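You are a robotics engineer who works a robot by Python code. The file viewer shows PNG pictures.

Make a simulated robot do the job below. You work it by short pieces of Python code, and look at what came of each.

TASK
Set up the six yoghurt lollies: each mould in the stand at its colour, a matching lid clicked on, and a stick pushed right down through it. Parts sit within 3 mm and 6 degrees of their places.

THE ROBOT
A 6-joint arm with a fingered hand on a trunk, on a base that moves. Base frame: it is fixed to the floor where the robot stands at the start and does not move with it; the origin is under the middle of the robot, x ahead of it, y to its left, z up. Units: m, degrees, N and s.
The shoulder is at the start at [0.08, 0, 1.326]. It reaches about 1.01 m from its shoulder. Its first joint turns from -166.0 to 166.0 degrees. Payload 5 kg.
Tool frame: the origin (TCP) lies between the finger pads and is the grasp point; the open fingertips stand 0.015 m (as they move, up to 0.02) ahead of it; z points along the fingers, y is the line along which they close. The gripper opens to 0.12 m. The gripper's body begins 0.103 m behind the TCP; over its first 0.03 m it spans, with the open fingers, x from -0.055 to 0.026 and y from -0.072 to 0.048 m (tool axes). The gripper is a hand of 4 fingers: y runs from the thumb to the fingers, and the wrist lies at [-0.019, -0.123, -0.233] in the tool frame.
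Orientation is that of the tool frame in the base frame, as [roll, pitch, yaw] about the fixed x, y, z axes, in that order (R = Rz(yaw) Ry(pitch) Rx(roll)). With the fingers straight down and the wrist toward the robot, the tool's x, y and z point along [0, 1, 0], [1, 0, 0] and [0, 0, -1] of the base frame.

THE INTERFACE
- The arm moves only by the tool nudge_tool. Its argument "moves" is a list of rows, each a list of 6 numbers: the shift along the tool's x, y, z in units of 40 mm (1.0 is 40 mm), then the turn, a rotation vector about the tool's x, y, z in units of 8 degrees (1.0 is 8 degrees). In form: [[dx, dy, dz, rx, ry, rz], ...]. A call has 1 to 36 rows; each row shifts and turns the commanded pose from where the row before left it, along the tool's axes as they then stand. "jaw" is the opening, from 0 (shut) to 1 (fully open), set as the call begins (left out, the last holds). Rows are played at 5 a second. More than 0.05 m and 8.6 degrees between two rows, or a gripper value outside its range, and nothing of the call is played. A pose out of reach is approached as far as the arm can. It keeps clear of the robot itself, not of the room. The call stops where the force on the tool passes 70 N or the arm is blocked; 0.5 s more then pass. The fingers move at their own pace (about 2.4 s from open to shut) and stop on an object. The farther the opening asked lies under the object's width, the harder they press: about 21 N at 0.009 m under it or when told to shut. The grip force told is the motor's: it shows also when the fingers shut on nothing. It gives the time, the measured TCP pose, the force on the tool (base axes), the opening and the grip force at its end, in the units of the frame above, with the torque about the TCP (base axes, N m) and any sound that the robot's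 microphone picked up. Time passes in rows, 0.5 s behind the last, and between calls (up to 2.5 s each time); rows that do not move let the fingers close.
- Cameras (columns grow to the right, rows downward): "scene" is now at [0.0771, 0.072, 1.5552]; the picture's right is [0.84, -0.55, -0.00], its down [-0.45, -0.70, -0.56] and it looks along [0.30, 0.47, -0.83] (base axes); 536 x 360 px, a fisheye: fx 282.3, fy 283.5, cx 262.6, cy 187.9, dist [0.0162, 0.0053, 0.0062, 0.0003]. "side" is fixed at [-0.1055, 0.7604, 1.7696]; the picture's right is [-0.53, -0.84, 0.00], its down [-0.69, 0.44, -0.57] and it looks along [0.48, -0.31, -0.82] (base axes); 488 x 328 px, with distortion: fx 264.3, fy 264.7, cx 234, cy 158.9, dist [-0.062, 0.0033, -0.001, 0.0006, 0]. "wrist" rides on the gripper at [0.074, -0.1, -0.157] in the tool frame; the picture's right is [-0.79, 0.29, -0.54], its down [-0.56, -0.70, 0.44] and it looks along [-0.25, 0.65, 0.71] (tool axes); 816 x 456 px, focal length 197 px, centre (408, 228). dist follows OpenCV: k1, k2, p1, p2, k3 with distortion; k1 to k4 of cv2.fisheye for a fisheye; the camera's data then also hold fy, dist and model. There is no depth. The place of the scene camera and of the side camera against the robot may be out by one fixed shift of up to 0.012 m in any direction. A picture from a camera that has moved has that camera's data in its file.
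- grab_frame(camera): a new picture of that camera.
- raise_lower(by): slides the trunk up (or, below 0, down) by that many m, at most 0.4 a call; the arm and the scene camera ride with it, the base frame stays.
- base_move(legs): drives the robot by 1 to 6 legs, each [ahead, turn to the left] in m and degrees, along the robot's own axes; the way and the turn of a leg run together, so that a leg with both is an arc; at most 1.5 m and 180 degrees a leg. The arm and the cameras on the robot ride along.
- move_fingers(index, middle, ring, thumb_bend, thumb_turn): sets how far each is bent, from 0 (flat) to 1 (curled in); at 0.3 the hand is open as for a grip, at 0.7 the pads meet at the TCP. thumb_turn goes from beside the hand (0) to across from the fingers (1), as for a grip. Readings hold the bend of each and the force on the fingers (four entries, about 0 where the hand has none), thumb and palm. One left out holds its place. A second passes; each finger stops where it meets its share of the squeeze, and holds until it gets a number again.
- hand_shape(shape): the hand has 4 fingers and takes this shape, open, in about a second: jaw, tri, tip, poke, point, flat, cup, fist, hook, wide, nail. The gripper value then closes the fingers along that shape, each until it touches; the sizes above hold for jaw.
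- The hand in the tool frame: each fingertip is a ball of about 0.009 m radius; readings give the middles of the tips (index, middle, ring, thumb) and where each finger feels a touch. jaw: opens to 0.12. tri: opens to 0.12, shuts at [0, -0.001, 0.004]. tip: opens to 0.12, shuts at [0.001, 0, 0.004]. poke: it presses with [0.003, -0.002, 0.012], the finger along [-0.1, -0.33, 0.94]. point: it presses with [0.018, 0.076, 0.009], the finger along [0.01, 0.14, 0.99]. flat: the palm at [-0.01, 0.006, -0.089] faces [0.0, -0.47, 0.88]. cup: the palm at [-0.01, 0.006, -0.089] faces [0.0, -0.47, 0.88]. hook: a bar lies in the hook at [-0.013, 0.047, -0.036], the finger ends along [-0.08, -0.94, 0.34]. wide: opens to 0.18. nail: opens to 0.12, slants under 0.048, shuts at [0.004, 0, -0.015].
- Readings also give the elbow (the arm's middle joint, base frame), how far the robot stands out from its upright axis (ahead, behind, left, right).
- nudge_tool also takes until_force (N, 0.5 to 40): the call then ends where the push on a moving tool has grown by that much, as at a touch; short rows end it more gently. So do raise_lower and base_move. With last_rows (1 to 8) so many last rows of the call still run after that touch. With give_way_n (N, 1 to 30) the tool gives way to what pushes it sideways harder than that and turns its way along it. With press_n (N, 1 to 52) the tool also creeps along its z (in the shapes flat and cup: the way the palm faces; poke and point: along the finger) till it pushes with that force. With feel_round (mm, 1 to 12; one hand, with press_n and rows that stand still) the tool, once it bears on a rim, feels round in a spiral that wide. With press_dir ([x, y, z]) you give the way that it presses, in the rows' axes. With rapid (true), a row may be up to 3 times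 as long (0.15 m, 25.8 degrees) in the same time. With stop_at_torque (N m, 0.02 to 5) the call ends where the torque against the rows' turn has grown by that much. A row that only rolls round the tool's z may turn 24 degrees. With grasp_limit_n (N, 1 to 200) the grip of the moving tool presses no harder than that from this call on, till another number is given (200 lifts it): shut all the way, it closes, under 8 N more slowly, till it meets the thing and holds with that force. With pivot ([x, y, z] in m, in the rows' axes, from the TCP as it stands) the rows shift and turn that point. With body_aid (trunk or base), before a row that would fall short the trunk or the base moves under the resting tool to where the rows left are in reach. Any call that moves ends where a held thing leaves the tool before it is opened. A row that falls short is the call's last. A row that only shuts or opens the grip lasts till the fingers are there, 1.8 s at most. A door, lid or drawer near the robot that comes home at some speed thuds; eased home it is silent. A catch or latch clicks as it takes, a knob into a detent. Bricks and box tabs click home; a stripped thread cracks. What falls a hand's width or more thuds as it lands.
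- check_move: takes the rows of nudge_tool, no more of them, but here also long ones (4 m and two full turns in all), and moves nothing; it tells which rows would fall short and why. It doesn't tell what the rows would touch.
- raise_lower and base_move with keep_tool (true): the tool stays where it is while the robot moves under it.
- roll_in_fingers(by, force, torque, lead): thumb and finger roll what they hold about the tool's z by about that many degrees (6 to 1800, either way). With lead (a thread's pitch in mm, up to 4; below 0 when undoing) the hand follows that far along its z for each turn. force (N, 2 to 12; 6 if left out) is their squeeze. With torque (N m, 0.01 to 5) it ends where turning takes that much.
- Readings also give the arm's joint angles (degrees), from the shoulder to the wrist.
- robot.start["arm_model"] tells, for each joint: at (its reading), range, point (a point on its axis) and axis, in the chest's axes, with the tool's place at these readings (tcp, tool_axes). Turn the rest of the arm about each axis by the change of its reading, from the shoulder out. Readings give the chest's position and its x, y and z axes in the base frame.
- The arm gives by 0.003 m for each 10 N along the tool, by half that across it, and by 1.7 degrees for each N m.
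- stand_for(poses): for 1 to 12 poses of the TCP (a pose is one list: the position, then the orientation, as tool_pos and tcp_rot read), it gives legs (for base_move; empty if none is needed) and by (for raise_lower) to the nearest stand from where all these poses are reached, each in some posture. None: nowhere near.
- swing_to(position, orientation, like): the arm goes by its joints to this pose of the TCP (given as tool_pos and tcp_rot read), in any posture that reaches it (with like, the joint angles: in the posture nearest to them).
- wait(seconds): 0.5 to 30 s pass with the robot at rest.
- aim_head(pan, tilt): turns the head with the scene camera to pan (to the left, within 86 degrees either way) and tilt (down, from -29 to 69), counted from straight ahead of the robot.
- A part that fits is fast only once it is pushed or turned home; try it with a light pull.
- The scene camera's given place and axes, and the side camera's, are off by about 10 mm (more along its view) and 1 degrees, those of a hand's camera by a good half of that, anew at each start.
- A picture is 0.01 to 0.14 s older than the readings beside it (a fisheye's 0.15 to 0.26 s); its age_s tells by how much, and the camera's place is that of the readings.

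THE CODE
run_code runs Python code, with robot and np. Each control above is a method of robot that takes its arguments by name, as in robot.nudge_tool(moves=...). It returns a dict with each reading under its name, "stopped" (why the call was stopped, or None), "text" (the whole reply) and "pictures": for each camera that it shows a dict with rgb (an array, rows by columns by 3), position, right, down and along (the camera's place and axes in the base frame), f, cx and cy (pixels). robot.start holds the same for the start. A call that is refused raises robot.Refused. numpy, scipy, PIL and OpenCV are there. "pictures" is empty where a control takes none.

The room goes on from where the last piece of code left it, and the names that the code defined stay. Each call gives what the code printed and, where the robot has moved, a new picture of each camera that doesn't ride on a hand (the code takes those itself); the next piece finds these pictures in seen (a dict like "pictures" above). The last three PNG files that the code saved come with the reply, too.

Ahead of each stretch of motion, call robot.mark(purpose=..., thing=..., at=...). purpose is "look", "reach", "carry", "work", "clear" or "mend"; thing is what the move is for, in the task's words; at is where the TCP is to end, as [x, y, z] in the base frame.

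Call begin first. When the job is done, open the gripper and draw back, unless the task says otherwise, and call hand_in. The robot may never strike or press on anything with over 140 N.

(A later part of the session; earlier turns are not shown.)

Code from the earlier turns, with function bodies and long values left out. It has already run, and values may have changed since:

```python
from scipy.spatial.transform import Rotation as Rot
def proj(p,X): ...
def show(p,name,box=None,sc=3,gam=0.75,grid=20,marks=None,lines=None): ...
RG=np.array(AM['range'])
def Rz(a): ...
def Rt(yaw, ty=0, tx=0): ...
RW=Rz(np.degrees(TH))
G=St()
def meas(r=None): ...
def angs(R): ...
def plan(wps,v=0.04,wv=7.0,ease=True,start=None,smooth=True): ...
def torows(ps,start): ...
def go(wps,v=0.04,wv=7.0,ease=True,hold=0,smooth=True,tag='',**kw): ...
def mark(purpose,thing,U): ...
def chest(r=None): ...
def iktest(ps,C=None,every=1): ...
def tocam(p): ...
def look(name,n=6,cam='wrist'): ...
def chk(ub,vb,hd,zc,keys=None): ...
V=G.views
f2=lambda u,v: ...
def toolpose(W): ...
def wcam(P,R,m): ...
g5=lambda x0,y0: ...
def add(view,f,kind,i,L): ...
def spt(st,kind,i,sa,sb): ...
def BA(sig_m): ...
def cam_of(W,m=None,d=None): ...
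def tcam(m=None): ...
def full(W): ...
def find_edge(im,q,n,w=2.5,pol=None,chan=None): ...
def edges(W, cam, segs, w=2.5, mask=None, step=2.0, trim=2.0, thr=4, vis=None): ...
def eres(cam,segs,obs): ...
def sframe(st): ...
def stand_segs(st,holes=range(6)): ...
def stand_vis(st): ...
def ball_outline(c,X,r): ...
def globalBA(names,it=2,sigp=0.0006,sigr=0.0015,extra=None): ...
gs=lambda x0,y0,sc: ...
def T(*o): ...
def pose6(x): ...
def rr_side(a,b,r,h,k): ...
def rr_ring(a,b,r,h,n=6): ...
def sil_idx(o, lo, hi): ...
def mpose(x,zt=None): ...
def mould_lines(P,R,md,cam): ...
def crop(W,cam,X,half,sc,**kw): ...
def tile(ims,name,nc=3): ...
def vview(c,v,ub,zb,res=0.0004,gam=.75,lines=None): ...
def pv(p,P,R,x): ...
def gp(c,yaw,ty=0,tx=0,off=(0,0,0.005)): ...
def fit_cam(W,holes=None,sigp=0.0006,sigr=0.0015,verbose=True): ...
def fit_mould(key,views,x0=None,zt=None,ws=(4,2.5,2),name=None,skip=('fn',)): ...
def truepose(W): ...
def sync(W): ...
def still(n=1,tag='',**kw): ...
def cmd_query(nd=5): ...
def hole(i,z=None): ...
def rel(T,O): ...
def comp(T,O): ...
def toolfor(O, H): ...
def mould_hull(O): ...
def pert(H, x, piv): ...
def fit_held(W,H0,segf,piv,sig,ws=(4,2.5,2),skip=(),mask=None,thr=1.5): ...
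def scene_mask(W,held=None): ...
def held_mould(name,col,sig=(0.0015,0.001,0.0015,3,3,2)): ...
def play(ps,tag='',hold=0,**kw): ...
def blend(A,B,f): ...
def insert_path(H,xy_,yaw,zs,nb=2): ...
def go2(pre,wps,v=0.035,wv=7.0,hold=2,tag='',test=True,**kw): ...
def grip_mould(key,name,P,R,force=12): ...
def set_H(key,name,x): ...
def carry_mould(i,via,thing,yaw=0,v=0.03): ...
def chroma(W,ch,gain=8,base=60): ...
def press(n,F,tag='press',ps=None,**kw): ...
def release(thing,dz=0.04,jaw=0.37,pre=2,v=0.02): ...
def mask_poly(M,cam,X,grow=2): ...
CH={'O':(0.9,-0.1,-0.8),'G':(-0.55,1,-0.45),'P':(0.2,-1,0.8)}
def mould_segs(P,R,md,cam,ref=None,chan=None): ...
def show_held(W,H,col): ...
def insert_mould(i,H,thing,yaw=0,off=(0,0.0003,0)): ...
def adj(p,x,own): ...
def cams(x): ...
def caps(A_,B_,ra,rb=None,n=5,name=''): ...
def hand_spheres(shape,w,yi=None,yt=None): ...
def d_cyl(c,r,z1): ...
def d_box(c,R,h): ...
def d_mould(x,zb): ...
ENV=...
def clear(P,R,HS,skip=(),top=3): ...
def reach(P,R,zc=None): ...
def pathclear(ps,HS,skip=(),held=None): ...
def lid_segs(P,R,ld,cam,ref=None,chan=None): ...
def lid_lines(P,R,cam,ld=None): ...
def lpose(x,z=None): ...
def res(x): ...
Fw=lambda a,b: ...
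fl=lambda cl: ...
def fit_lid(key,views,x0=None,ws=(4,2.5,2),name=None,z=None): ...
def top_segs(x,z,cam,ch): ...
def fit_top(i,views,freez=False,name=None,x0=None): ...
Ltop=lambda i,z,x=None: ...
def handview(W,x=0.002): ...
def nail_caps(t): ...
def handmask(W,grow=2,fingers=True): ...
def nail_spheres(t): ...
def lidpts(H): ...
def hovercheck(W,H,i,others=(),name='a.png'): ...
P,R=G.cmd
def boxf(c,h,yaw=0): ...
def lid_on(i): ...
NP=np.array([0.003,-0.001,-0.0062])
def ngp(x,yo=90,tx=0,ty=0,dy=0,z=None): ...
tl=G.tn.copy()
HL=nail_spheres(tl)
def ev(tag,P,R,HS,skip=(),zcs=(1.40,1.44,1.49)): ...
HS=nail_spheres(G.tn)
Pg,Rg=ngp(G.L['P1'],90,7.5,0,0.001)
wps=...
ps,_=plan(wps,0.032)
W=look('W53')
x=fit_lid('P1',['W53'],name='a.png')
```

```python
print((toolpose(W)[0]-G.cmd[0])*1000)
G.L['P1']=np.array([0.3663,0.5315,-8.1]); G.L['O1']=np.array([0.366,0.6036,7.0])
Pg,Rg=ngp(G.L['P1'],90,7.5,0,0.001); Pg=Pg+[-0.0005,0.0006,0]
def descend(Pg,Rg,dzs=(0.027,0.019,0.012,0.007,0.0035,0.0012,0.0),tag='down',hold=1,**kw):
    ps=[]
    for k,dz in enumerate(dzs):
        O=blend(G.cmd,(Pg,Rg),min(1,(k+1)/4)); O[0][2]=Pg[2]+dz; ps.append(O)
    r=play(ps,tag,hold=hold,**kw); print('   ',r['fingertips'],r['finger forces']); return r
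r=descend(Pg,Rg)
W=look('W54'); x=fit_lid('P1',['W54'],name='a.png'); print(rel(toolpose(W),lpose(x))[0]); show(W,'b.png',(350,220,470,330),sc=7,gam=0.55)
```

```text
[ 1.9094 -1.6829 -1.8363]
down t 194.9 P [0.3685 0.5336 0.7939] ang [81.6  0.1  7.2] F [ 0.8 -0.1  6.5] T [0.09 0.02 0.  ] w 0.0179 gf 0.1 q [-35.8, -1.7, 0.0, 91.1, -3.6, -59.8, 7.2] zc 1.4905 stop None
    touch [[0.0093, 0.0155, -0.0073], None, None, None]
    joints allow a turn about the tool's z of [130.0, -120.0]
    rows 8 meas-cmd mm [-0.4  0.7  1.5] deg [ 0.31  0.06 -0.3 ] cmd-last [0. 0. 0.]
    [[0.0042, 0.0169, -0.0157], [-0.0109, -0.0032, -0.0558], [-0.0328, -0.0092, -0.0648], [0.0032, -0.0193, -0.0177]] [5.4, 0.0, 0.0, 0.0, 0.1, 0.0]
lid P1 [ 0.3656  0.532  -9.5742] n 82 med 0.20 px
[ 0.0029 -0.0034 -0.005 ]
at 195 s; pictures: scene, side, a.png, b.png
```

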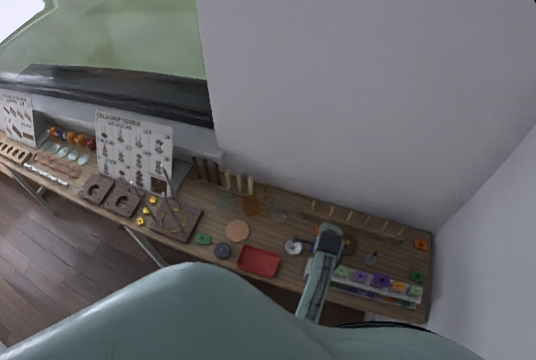

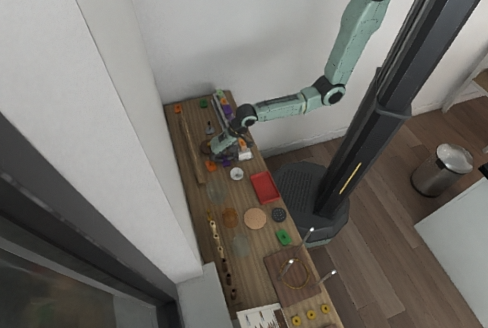

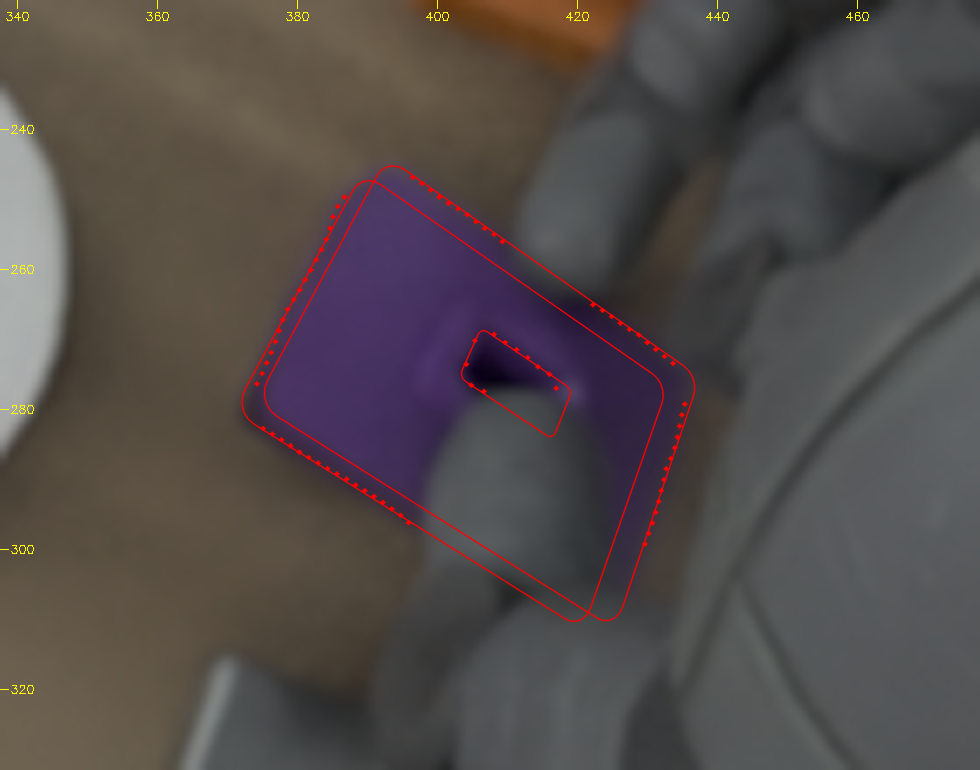

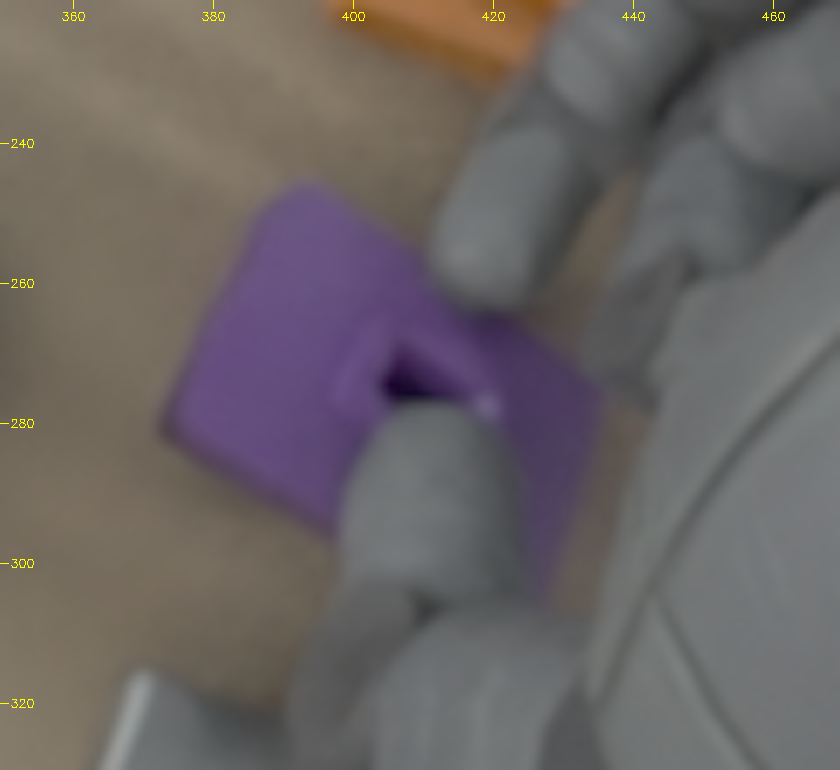

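```python
P,R=G.cmd
r=play([(P,R),(P+[0,-0.0005,0],R),(P+[0,-0.001,0],R)],'shut',hold=4,jaw=0.0,grasp_limit_n=7); print(r['fingertips'],r['finger forces'])
W=look('W55'); show(W,'b.png',(350,220,470,330),sc=7,gam=0.55)
```

```text
shut t 197.2 P [0.3695 0.5341 0.7947] ang [81.6  0.1  7.3] F [0.9 0.1 5.4] T [ 0.02  0.04 -0.05] w 0.006 gf 6.7 q [-35.9, -1.9, 0.0, 91.3, -3.6, -59.9, 7.3] zc 1.4905 stop None
    mean force [0.84, -0.53, 4.58]
    touch [[0.0032, 0.0049, -0.0077], None, None, [-0.0008, -0.0114, -0.0067]]
    joints allow a turn about the tool's z of [130.0, -130.0]
    rows 7 meas-cmd mm [0.6 2.3 2.3] deg [ 0.21  0.07 -0.3 ] cmd-last [0. 0. 0.]
[[0.0059, 0.0076, -0.0154], [-0.0116, -0.0042, -0.0666], [-0.0335, -0.0067, -0.0752], [0.0026, -0.0193, -0.0159]] [8.2, 0.1, 0.1, 0.0, 6.7, 0.0]
at 197 s; pictures: scene, side, b.png
```

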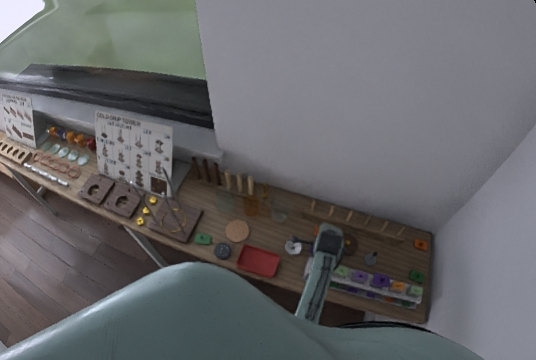

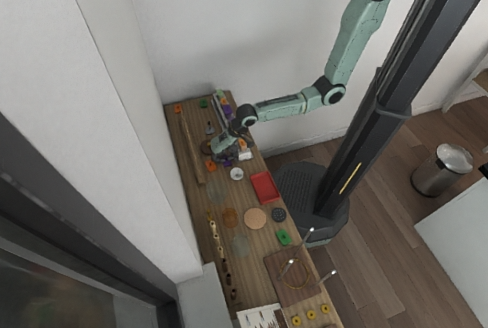

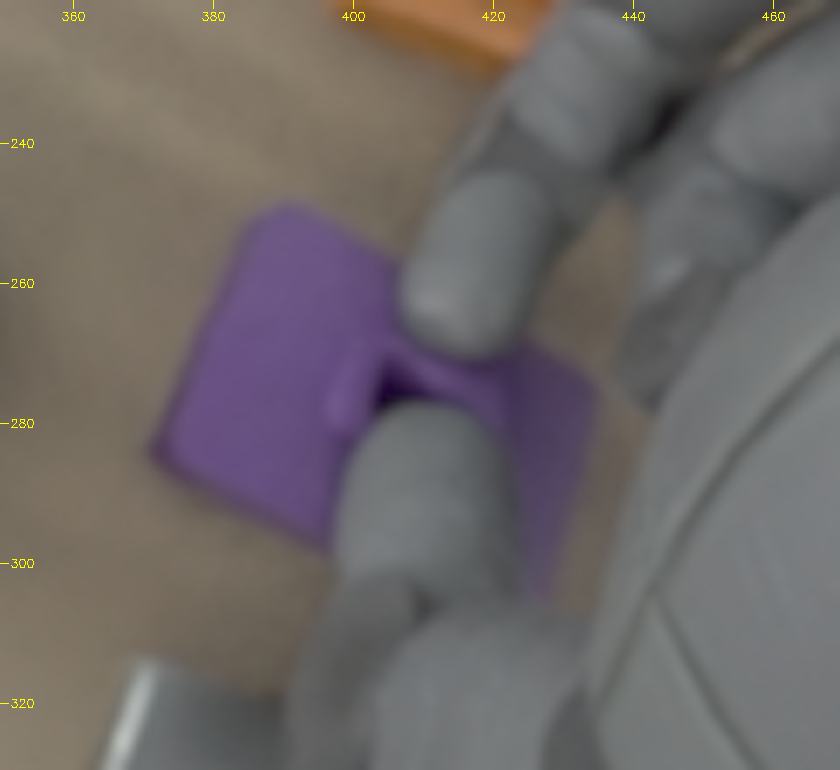

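```python
P,R=G.cmd
mark('carry','purple lid',(hole(3)[0]+0.003,hole(3)[1],0.876))
r=play([(P+[0,dv,dz],R) for dv,dz in ((0,0.002),(0.0005,0.005),(0.0015,0.009))],'lift',hold=1); print(r['fingertips'],r['finger forces'])
W=look('W56')
def heldlid(W,H0,col,sig=(.003,.003,.001,6,6,6),name='b.png',skip=()):
    H,ob=fit_held(W,H0,lambda P,R,c,ref:lid_segs(P,R,G.ld,c,ref,CH[col]),(0,0,0),np.array(sig),(4,2.5,2),thr=2,skip=skip)
    if name: show(W,name,(350,220,470,330),sc=7,gam=0.55,lines=lid_lines(*H,tcam()),marks=[o[1] for o in ob])
    O=comp(toolpose(W),H); print('H',H[0],'world',O[0],np.round(np.degrees(Rot.from_matrix(O[1]).as_rotvec()),1)); return H
H0=rel(toolpose(V['W55']),lpose([0.3658,0.530,-9])); print(H0)
H=heldlid(W,H0,'P')
```

```text
lift t 198.3 P [0.3689 0.5338 0.7985] ang [81.7 -0.1  7.5] F [ 0.3 -0.1  0.3] T [-0.03  0.   -0.02] w 0.0053 gf 7.3 q [-36.0, -1.9, 0.0, 92.3, -3.7, -61.1, 7.3] zc 1.4911 stop None
    touch [[0.0008, 0.0013, -0.0067], None, None, [-0.0019, -0.0109, -0.006]]
    joints allow a turn about the tool's z of [140.0, -130.0]
    rows 4 meas-cmd mm [-0.   0.4 -2.9] deg [-0.01 -0.1  -0.2 ] cmd-last [0. 0. 0.]
[[0.0057, 0.0094, -0.0141], [-0.0109, -0.0027, -0.0683], [-0.0338, -0.0049, -0.0779], [0.0023, -0.0181, -0.0165]] [5.3, 0.1, 0.0, 0.0, 5.5, 0.0]
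(array([ 0.0028, -0.0054, -0.0036]), array([[-0.9999, -0.0102,  0.0015],
       [-0.0103,  0.9918, -0.1277],
       [-0.0002, -0.1277, -0.9918]]))
held d mm [-0.   0.1 -0.4] deg [ 5.2 -0.5 -5.3] sd [0.3 0.4 0.7] [1.3 0.7 0.5] n 68 med 0.10
H [ 0.0028 -0.0053 -0.004 ] world [0.3656 0.5292 0.8036] [-5.4  0.4 -3.6]
at 198 s; pictures: scene, side, b.png
```

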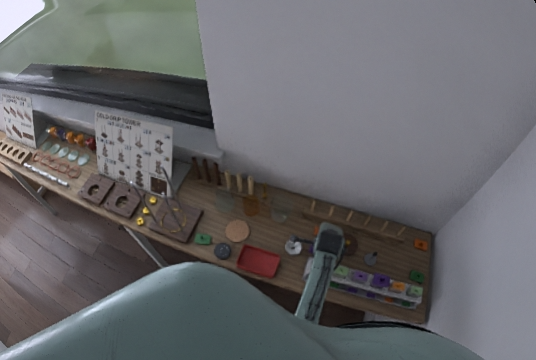

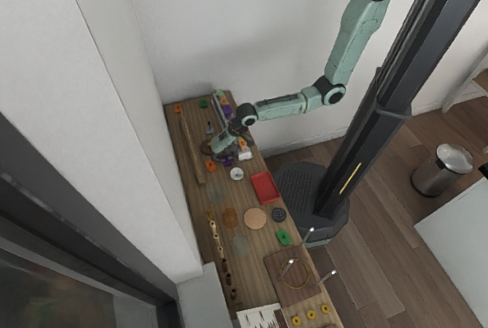

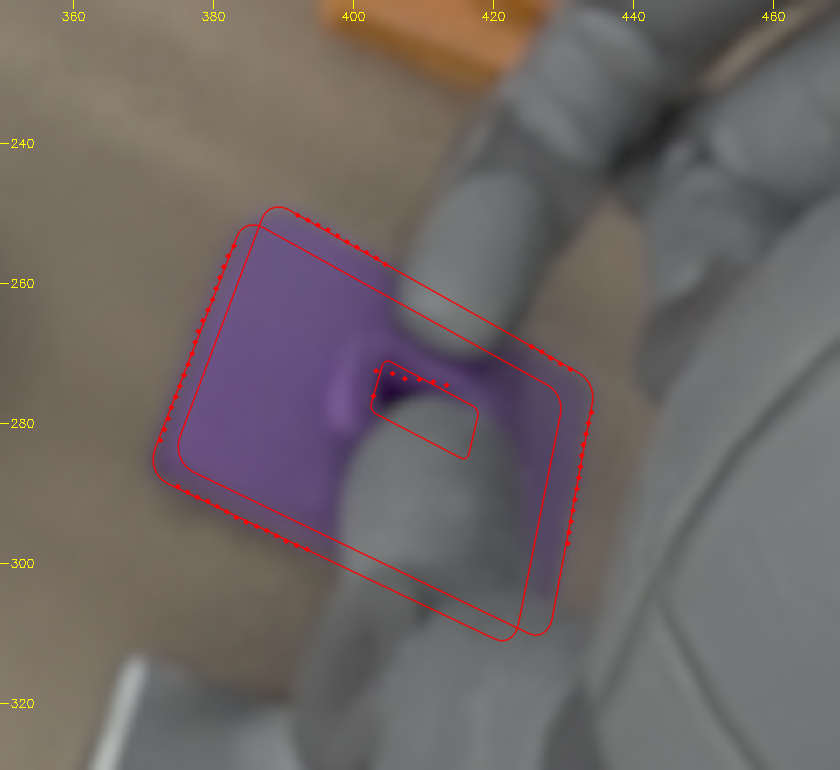

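```python
W=look('W57'); H=heldlid(W,H,'P',sig=(.002,.002,.0007,3,3,3),name=None); G.H=H
P,R=G.cmd
T=toolfor((np.array([0.5200,0.4487,0.8935]),Rz(-0.6)),H); print(T[0],angs(T[1]))
wps=[(P+[0.002,0.004,0.05],R),(np.array([0.41,0.52,0.898]),blend(G.cmd,T,0.35)[1]),(T[0]+[-0.015,0.006,0.013],T[1]),T]
ps,_=plan(wps,0.02); HS2=nail_spheres(G.r['fingertips']); print(pathclear(ps,HS2,skip=('lP1',)))
def heldspheres(H,rad=0.004):
    X=np.array([[a,b,-0.0037] for a in np.linspace(-.025,.025,6) for b in np.linspace(-.0155,.0155,4)])@H[1].T+H[0]; return X,np.full(len(X),rad),['lid']*len(X)
print(pathclear(ps,heldspheres(H),skip=('lP1',)))
go2(0,wps,v=0.02,hold=2,tag='carry'); print(G.r['fingertips'])
W=look('W58'); tile([show(V[n],None,(350,220,470,330),sc=6,gam=0.55,lines=lid_lines(*H,tcam())) for n in ('W57','W58')],'b.png',2)
O=hovercheck(W,H,3,(2,))
```

```text
held d mm [ 0.  -0.1 -0.1] deg [ 0.2  0.1 -0. ] sd [0.2 0.3 0.5] [1.1 0.7 0.5] n 68 med 0.11
H [ 0.0029 -0.0053 -0.0042] world [0.3655 0.5292 0.8037] [-5.5  0.6 -3.6]
[0.5233 0.4536 0.8892] [84.694  -0.0037  1.9409]
[(8.6, 'standtop', 'thumb', 0), (14.2, 'm1', 'thumb', 0), (17.3, 'm3', 'index', 14), (24.6, 'lO1', 'index', 0), (26.8, 'standbase', 'thumb', 0)]
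[(8.6, 'm3', 'lid', 14), (13.0, 'lid4', 'lid', 14), (18.5, 'm4', 'lid', 14), (19.0, 'm2', 'lid', 14), (20.7, 'standbase', 'lid', 0)]
carry t 201.8 P [0.5238 0.4528 0.889 ] ang [84.6 -0.1  2.2] F [-0.4 -0.6 -0.3] T [0.02 0.01 0.01] w 0.0049 gf 7.2 q [-5.1, -9.0, 0.0, 112.7, 16.0, -72.6, -28.1] zc 1.4912 stop None
    mean force [0.46, 0.01, -0.6]
    touch [[0.0, 0.0014, -0.0069], None, None, [-0.0027, -0.0123, -0.0061]]
    joints allow a turn about the tool's z of [110.0, -80.0]
    rows 17 meas-cmd mm [ 0.4 -0.8 -0.2] deg [-0.27 -0.07 -0.09] cmd-last [0. 0. 0.]
[[0.0051, 0.0091, -0.0143], [-0.0108, -0.0028, -0.0703], [-0.0338, -0.0049, -0.0779], [0.0023, -0.0181, -0.0165]]
cam fit n 101 rms 0.23 d [ 0.   0.6 -0.6  0.4 -0.5  0.4]
lid world [0.5207 0.4487 0.8927] rot [-0.2 -0.1 -0.7]  true-cmd mm [ 0.7 -0.1 -0.9]
at 202 s; pictures: scene, side, b.png, a.png
```

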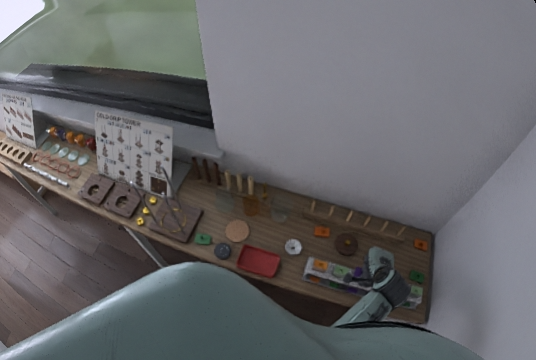

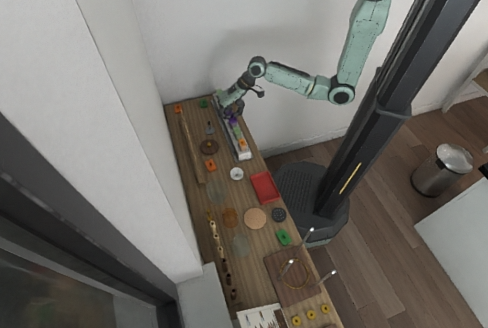

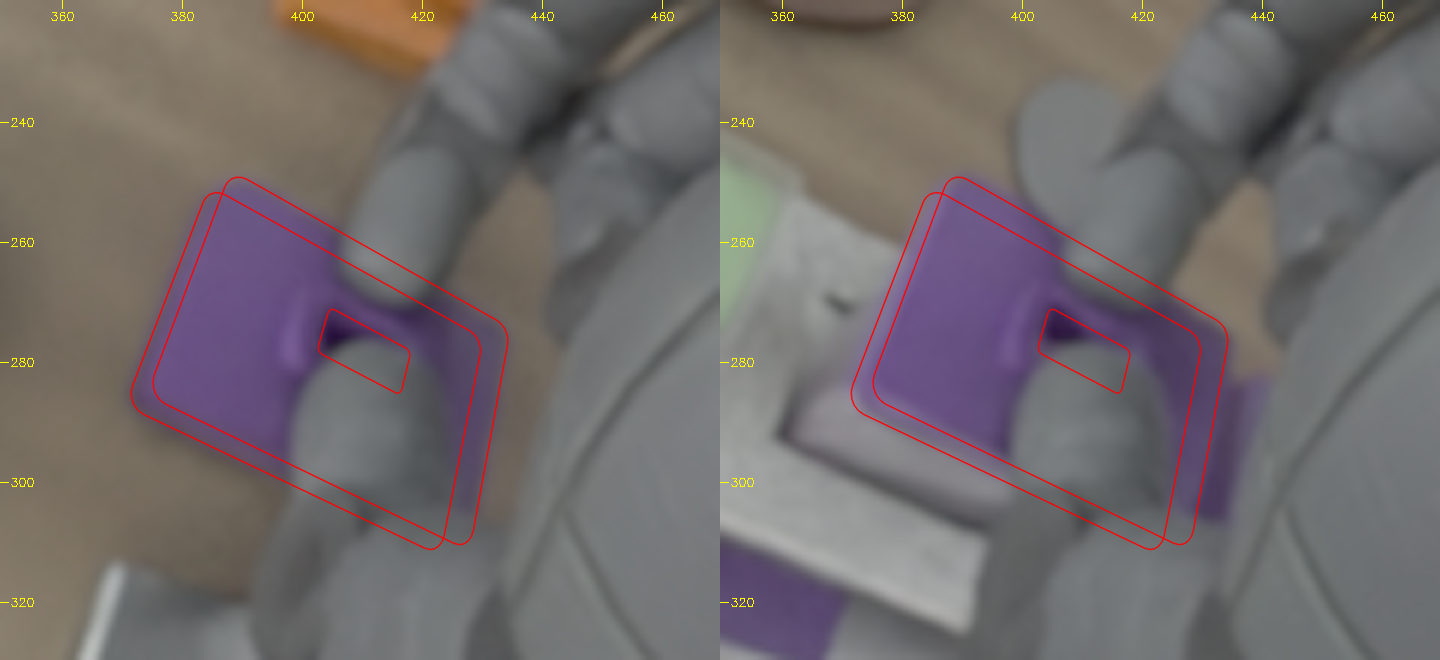

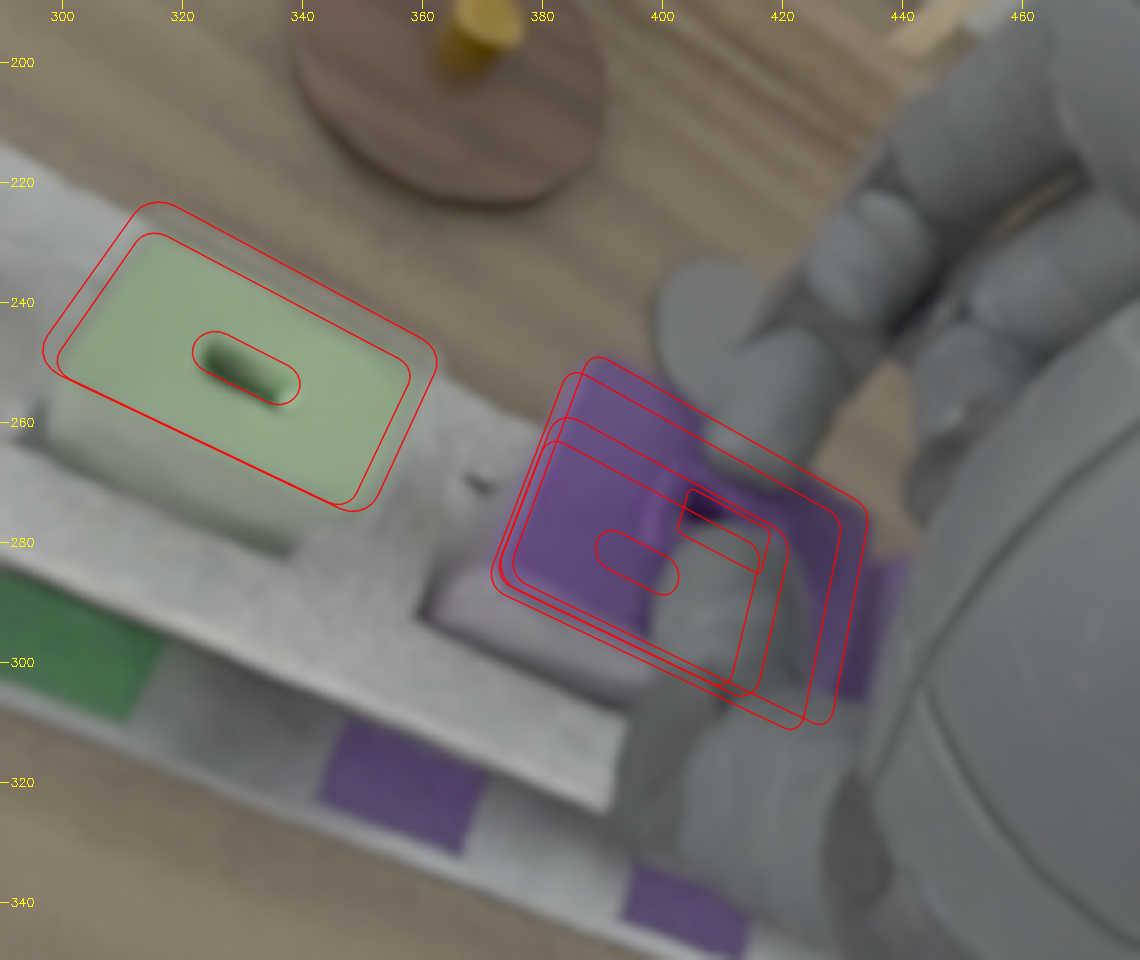

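```python
def click_on(i,H,O,thing,xy=None,F=10.0):
    m=G.M.get(i,np.r_[hole(i)[:2],G.psi]); Oc=comp(G.cmd,H); err=O[0]-Oc[0]
    xy=(m[:2]-0.5*err[:2]) if xy is None else xy
    ps=insert_path(H,xy,0.5*(m[2]+G.psi),[0.8905,0.8878,0.886]); mark('work',thing,ps[-1][0]-[0,0,0.004])
    play(ps,'lower',hold=0)
    return press(8,F,'press')
def after(name,H,i,col,others=()):
    W=look(name); H2=heldlid(W,H,col,sig=(.002,.002,.001,3,3,3),name=None); O=hovercheck(W,H2,i,others); print('off from hole mm',np.round((O[0][:2]-hole(i)[:2])*1000,1),'z',O[0][2]); return H2,O
r=click_on(3,G.H,O,'purple lid')
H,O=after('W59',G.H,3,'P',(2,))
```

```text
lower t 202.7 P [0.5251 0.4546 0.8806] ang [84.6 -0.1  2.2] F [-0.3  0.1  0.1] T [-0.02  0.01 -0.01] w 0.0049 gf 7.3 q [-5.1, -9.1, 0.0, 111.5, 16.1, -71.3, -28.5] zc 1.4911 stop None
    touch [[-0.0003, 0.0022, -0.0067], None, None, [-0.0006, -0.0111, -0.0063]]
    joints allow a turn about the tool's z of [110.0, -90.0]
    rows 3 meas-cmd mm [ 1.8  0.7 -1.1] deg [-0.27 -0.07 -0.  ] cmd-last [0. 0. 0.]
press t 204.5 P [0.5237 0.4545 0.8783] ang [84.6 -0.1  2.1] F [-0.5 -2.  11.6] T [-0.07 -0.01 -0.02] w 0.0069 gf 6.9 q [-5.2, -9.1, 0.0, 110.8, 16.1, -70.5, -28.6] zc 1.4903 stop None
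    mean force [-0.85, -0.87, 8.43]
    touch [[-0.0002, 0.0016, -0.0078], None, None, [-0.0007, -0.012, -0.0079]]
    joints allow a turn about the tool's z of [120.0, -90.0]
    heard snap
    rows 8 meas-cmd mm [-0.6  0.7  5.6] deg [-0.17 -0.13 -0.01] cmd-last [ 1.  -0.1 -9. ]
     [[0.0049, 0.009, -0.0154], [-0.0108, -0.0028, -0.0703], [-0.0338, -0.0049, -0.0779], [0.0033, -0.0188, -0.0174]] [[-0.0002, 0.0016, -0.0078], None, None, [-0.0007, -0.012, -0.0079]] [8.5, 0.0, 0.0, 0.0, 11.8, 0.0]
held d mm [ 0.2 -0.  -0.8] deg [0.2 1.  2.1] sd [0.3 0.4 0.7] [1.1 0.7 0.5] n 69 med 0.14
H [ 0.003  -0.0054 -0.005 ] world [0.5202 0.4499 0.8828] [-0.2  0.8 -2.9]
cam fit n 105 rms 0.23 d [ 0.2 -0.6  0.  -0.2 -1.  -0.6]
lid world [0.5204 0.4493 0.8828] rot [-0.2  0.8 -2.9]  true-cmd mm [-0.4  0.4  4.9]
off from hole mm [0.5 0.6] z 0.8827662704943968
at 205 s; pictures: scene, side, a.png
```

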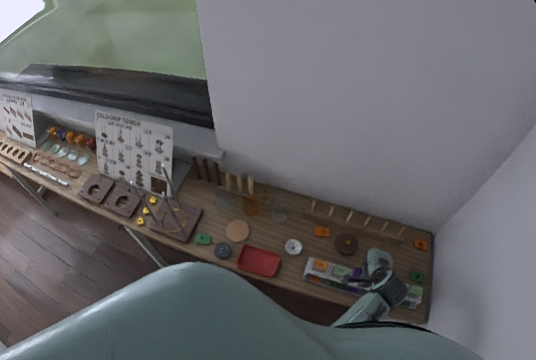

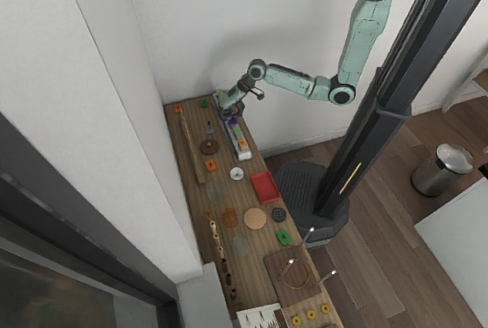

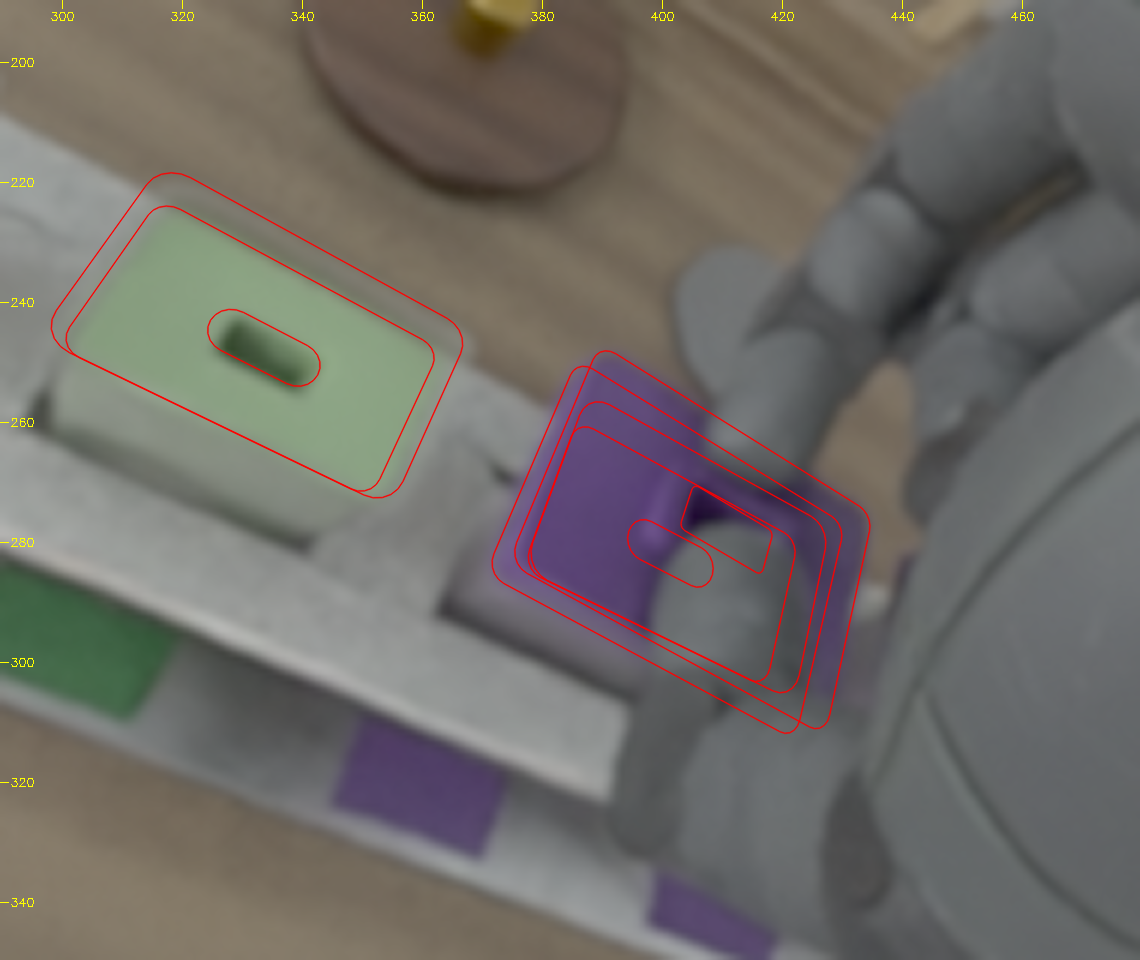

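```python
def pull_check(thing,dyaw=0,dxy=(0,0)):
    P,R=G.cmd; z0=meas()[0][2]+0.001; zz=z0+0.0035; R2=Rz(dyaw)@R; Pn=P+[dxy[0],dxy[1],0]
    mark('work',thing,(Pn[0],Pn[1],zz))
    ps=[(np.array([Pn[0],Pn[1],z]),R2) for z in (0.5*(P[2]+z0),z0+0.001,zz)]
    r=play(ps,'pull',hold=4); f=(RW.T@np.array(r['mean force']))[2]; print('PULL force',round(f,2),r['fingertips'])
    G.setz=z0-0.001; return f
def set_release(thing,jaw=0.15,dz=0.014):
    P,R=G.cmd; Pn=np.array([P[0],P[1],G.setz])
    play([((P+Pn)/2,R),(Pn,R)],'set',hold=0)
    release(thing,dz=dz,jaw=jaw,pre=2,v=0.008)
f=pull_check('purple lid',dyaw=1.0,dxy=(-0.0003,-0.0003))
if f<-0.45:
    set_release('purple lid')
    W=look('W60'); scene_mask(W); fit_cam(W); x=fit_lid('P1',['W60'],x0=[0.5203,0.449,-1],z=G.lidz,name='a.png'); print((x[:2]-hole(3)[:2])*1000)
```

```text
pull t 206.0 P [0.5242 0.4538 0.8812] ang [85.6 -0.2  2. ] F [-0.   0.1 -2. ] T [-0.02 -0.   -0.01] w 0.0058 gf 7.6 q [-4.9, -9.0, 0.0, 111.6, 16.7, -71.7, -29.6] zc 1.491 stop None
    mean force [-0.33, -0.14, -0.7]
    touch [[-0.0005, 0.0017, -0.0065], None, None, [-0.0002, -0.0122, -0.008]]
    joints allow a turn about the tool's z of [110.0, -80.0]
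    rows 7 meas-cmd mm [ 0.2  0.3 -1.6] deg [-0.08 -0.24 -0.01] cmd-last [0. 0. 0.]
PULL force -0.7 [[0.0049, 0.009, -0.0154], [-0.0108, -0.0028, -0.0703], [-0.0338, -0.0049, -0.0779], [0.0024, -0.0174, -0.0163]]
set t 206.7 P [0.5237 0.4529 0.8785] ang [85.6 -0.2  2. ] F [-0.1 -0.6  1.6] T [-0.    0.01 -0.01] w 0.0058 gf 6.8 q [-4.9, -9.1, 0.0, 111.0, 16.7, -71.1, -29.7] zc 1.491 stop None
    touch [[0.0007, 0.0021, -0.0071], None, None, [-0.0003, -0.0117, -0.0071]]
    joints allow a turn about the tool's z of [120.0, -90.0]
    rows 2 meas-cmd mm [-0.3 -0.7  0.2] deg [-0.08 -0.24 -0.01] cmd-last [0. 0. 0.]
release t 209.2 P [0.524  0.4529 0.8923] ang [85.6 -0.2  2. ] F [-0.2  0.7  0.8] T [-0.01  0.02  0.02] w 0.0195 gf 0.1 q [-4.8, -8.9, 0.0, 113.2, 16.6, -73.3, -29.2] zc 1.491 stop None
    joints allow a turn about the tool's z of [110.0, -80.0]
    rows 6 meas-cmd mm [ 0.  -0.6  0. ] deg [-0.08 -0.24 -0.01] cmd-last [0. 0. 0.]
cam fit n 102 rms 0.28 d [-0.5 -0.2  0.3 -0.2 -0.8 -0.6]
lid P1 [ 0.5208  0.45   -0.9887] n 79 med 0.16 px
[0.9103 1.3619]
at 209 s; pictures: scene, side, a.png
```

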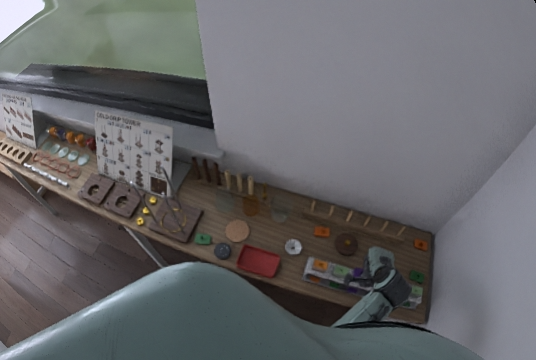

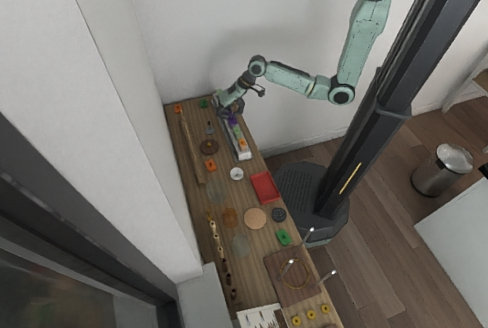

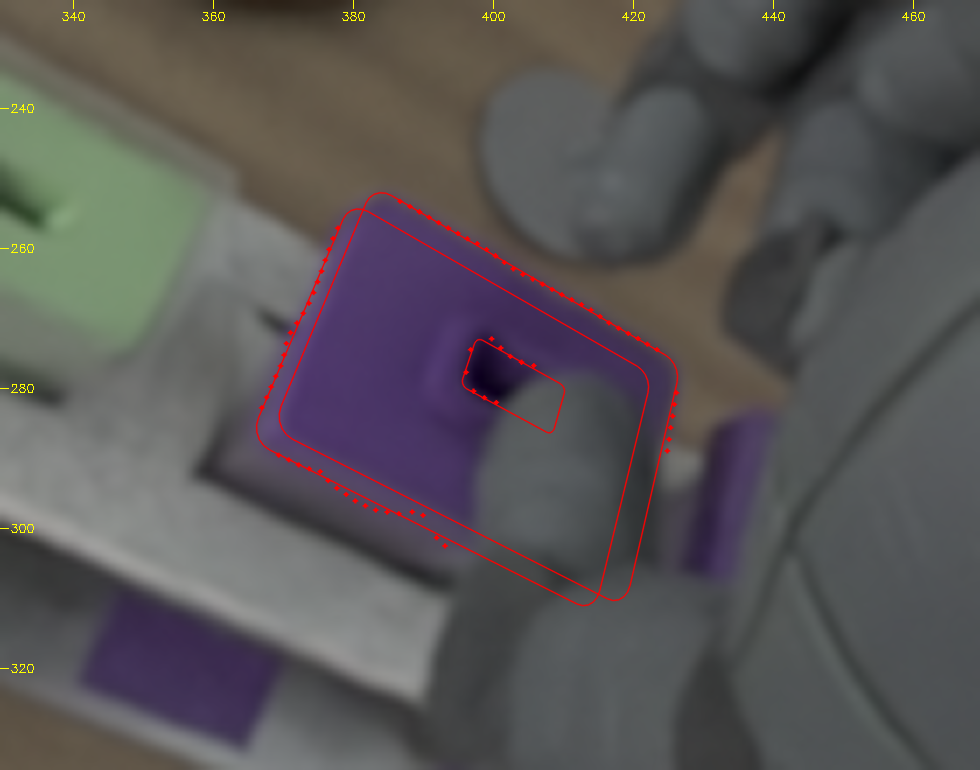

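```python
G.M[3]=x.copy(); del ENV['lP1']; lid_on(3)
def nail_spheres(t,pess=True):
    H=hand_spheres('tip',0.02); keep=[i for i,n in enumerate(H[2]) if n not in('thumb','index')]
    S=[(H[0][i],H[1][i],H[2][i]) for i in keep]; C=nail_caps(t)
    if pess:
        yi=t[0][1]; m=np.array([0.01,0.038,-0.078]); pip=np.array([0.007,0.052+0.6*yi,-0.039]); dip=np.array([0.005,yi+0.019,-0.0265])
        C=C[:3]+[(m,pip,.012,.0105,'index'),(pip,dip,.0105,.0095,'index'),(dip,np.array(t[0]),.0095,.0085,'index')]
    for A,B,ra,rb,n in C: S+=caps(A,B,ra,rb,8,n)
    return np.array([a[0] for a in S]),np.array([a[1] for a in S]),[a[2] for a in S]
tn=np.array([[0.0043,0.0171,-0.0149],[-0.0107,-0.005,-0.056],[-0.0328,-0.0092,-0.0648],[0.0032,-0.0174,-0.0167]]); HS=nail_spheres(tn)
for yo,tx,dy in ((90,-4,0),(90,-6,0),(93,-6,0),(93,-6,-0.001),(95,-6,-0.001),(93,-8,-0.001)):
    Pg,Rg=ngp(G.L['O1'],yo,tx,0,dy); print(yo,tx,dy,pathclear([(Pg+[0,0,dz],Rg) for dz in np.arange(0,0.08,0.005)],HS,('lO1',)))
# rack and sticks from the last view behind the stand
W=V['W53']; c=cam_of(W)
L=[proj(c,np.array([[u,v,z] for u in (0.27,0.45)])) for v,z in ((0.651,0.816),(0.651,0.7915),(0.676,0.816))]
L+=[proj(c,np.array([[u+du,v,z] for z in (0.816,0.893)])) for u,v in ((0.308,0.664),(0.376,0.6632)) for du in(-0.005,0.005)]
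show(W,'a.png',(340,85,500,235),sc=7,gam=0.6,lines=L); show(W,'b.png',(340,85,500,235),sc=7,gam=0.6)
```

```text
90 -4 0 [(-0.4, 'rack', 'index', 0), (4.7, 'stick2', 'index', 0), (22.1, 'stick3', 'palm', 0), (30.4, 'stick1', 'index', 0)]
90 -6 0 [(1.4, 'rack', 'index', 0), (4.7, 'stick2', 'index', 0), (23.7, 'stick3', 'palm', 0), (30.7, 'stick1', 'index', 0)]
93 -6 0 [(1.6, 'rack', 'index', 0), (7.6, 'stick2', 'index', 0), (23.7, 'stick3', 'palm', 0), (27.7, 'stick1', 'index', 0)]
93 -6 -0.001 [(1.9, 'rack', 'index', 0), (7.6, 'stick2', 'index', 0), (24.2, 'stick3', 'palm', 0), (27.9, 'stick1', 'index', 0)]
95 -6 -0.001 [(2.1, 'rack', 'index', 0), (9.5, 'stick2', 'index', 0), (24.2, 'stick3', 'palm', 0), (25.9, 'stick1', 'index', 0)]
93 -8 -0.001 [(3.7, 'rack', 'index', 0), (7.6, 'stick2', 'index', 0), (25.7, 'stick3', 'palm', 0), (28.2, 'stick1', 'index', 0)]
at 209 s; pictures: a.png, b.png
```

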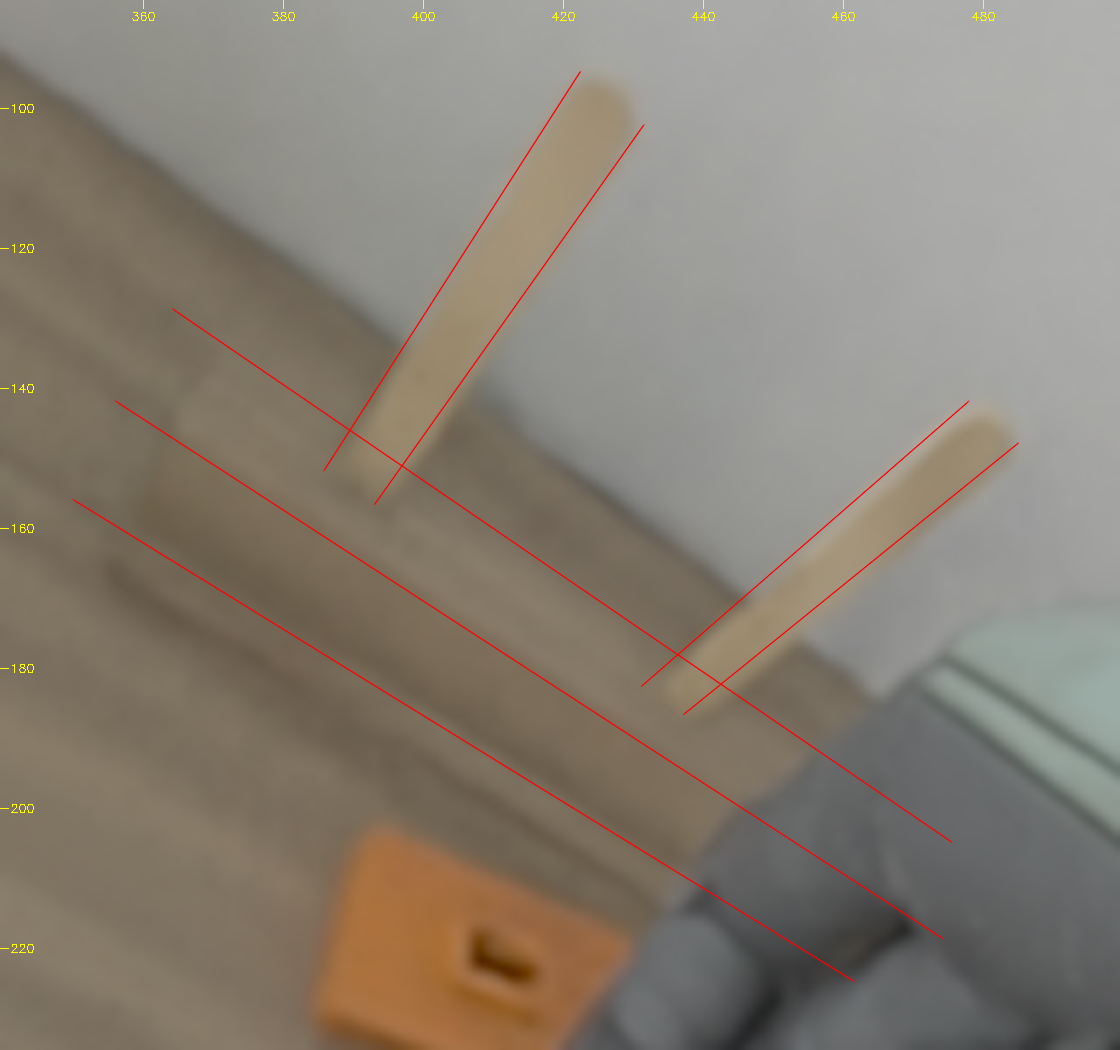

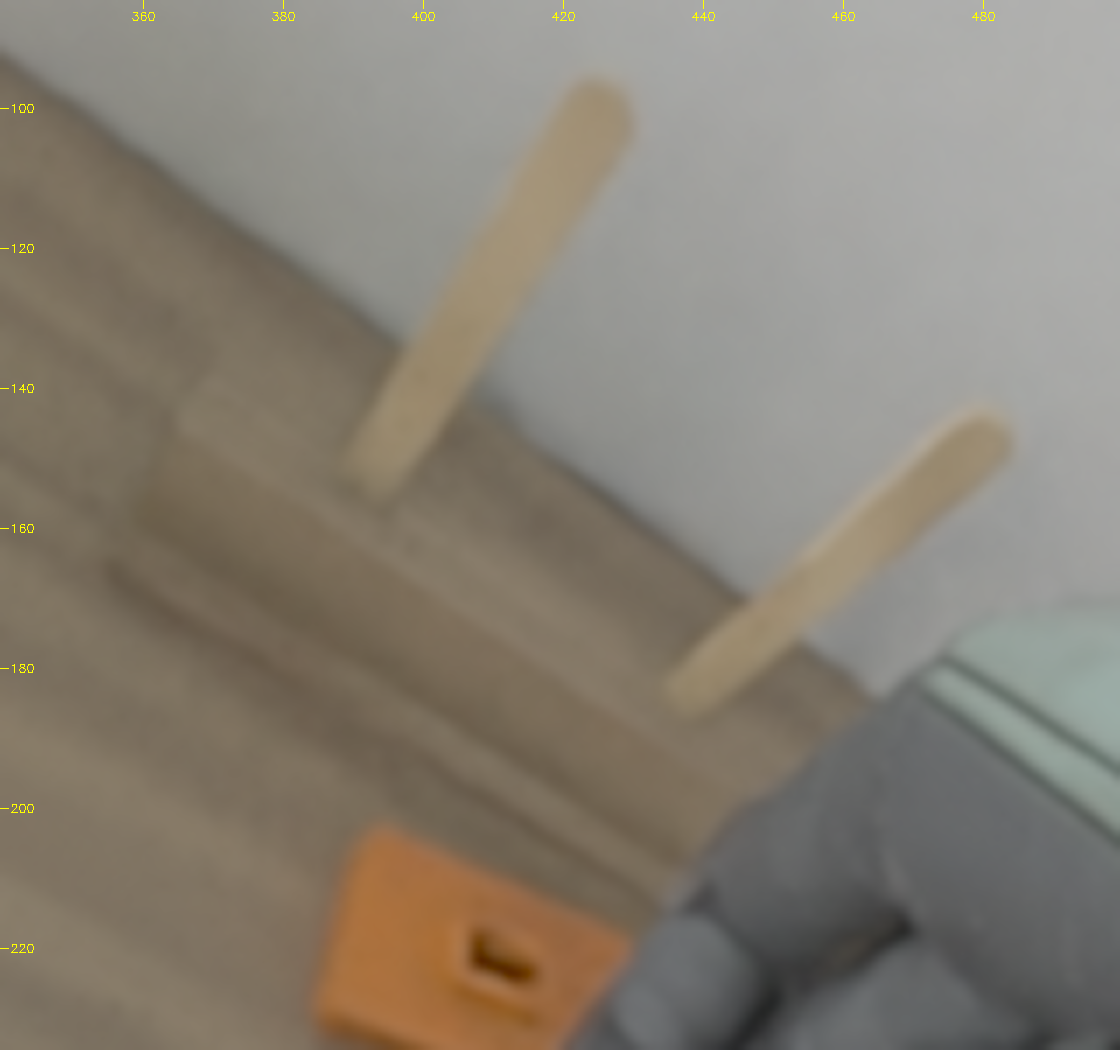

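```python
Pg,Rg=ngp(G.L['O1'],94,-7,0,-0.0005); print(Pg)
mark('reach','orange lid',Pg)
wps=[(np.array([0.47,0.50,0.902]),blend(G.cmd,(Pg,Rg),0.35)[1]),(np.array([0.378,0.578,0.868]),Rg),(Pg+[0,-0.007,0.028],Rg)]
ps,_=plan(wps,0.03); print(pathclear(ps,HS,skip=('lO1',)))
go2(0,wps,v=0.03,hold=2,jaw=0.125,tag='reach O1'); print(G.r['fingertips'])
W=look('W61'); print((toolpose(W)[0]-G.cmd[0])*1000)
x=fit_lid('O1',['W61'],name='a.png'); show(W,'b.png',(330,110,530,340),sc=5,gam=0.6)
```

```text
[0.3687 0.6054 0.7928]
[(10.2, 'stick2', 'index', 10), (16.3, 'col3', 'thumb', 0), (20.5, 'lid3', 'index', 0), (25.8, 'm3', 'thumb', 0), (27.6, 'stick1', 'index', 10)]
reach O1 t 211.8 P [0.3668 0.6011 0.82  ] ang [101.    0.2  -6.7] F [-0.2 -0.4  0.9] T [-0.    0.01 -0.01] w 0.0161 gf 0.1 q [-30.1, 1.3, 0.0, 87.2, 17.7, -47.7, -25.9] zc 1.491 stop None
    mean force [0.12, 0.12, -0.11]
    joints allow a turn about the tool's z of [180.0, -150.0]
    rows 13 meas-cmd mm [-1.9  2.7 -0.8] deg [-0.33  0.14  0.  ] cmd-last [0. 0. 0.]
[[0.0044, 0.0169, -0.015], [-0.0113, -0.005, -0.056], [-0.033, -0.0086, -0.0662], [0.0034, -0.0179, -0.0163]]
[-2.2975  2.1656 -0.1193]
lid O1 [0.3664 0.6042 7.1076] n 85 med 0.21 px
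at 212 s; pictures: scene, side, a.png, b.png
```

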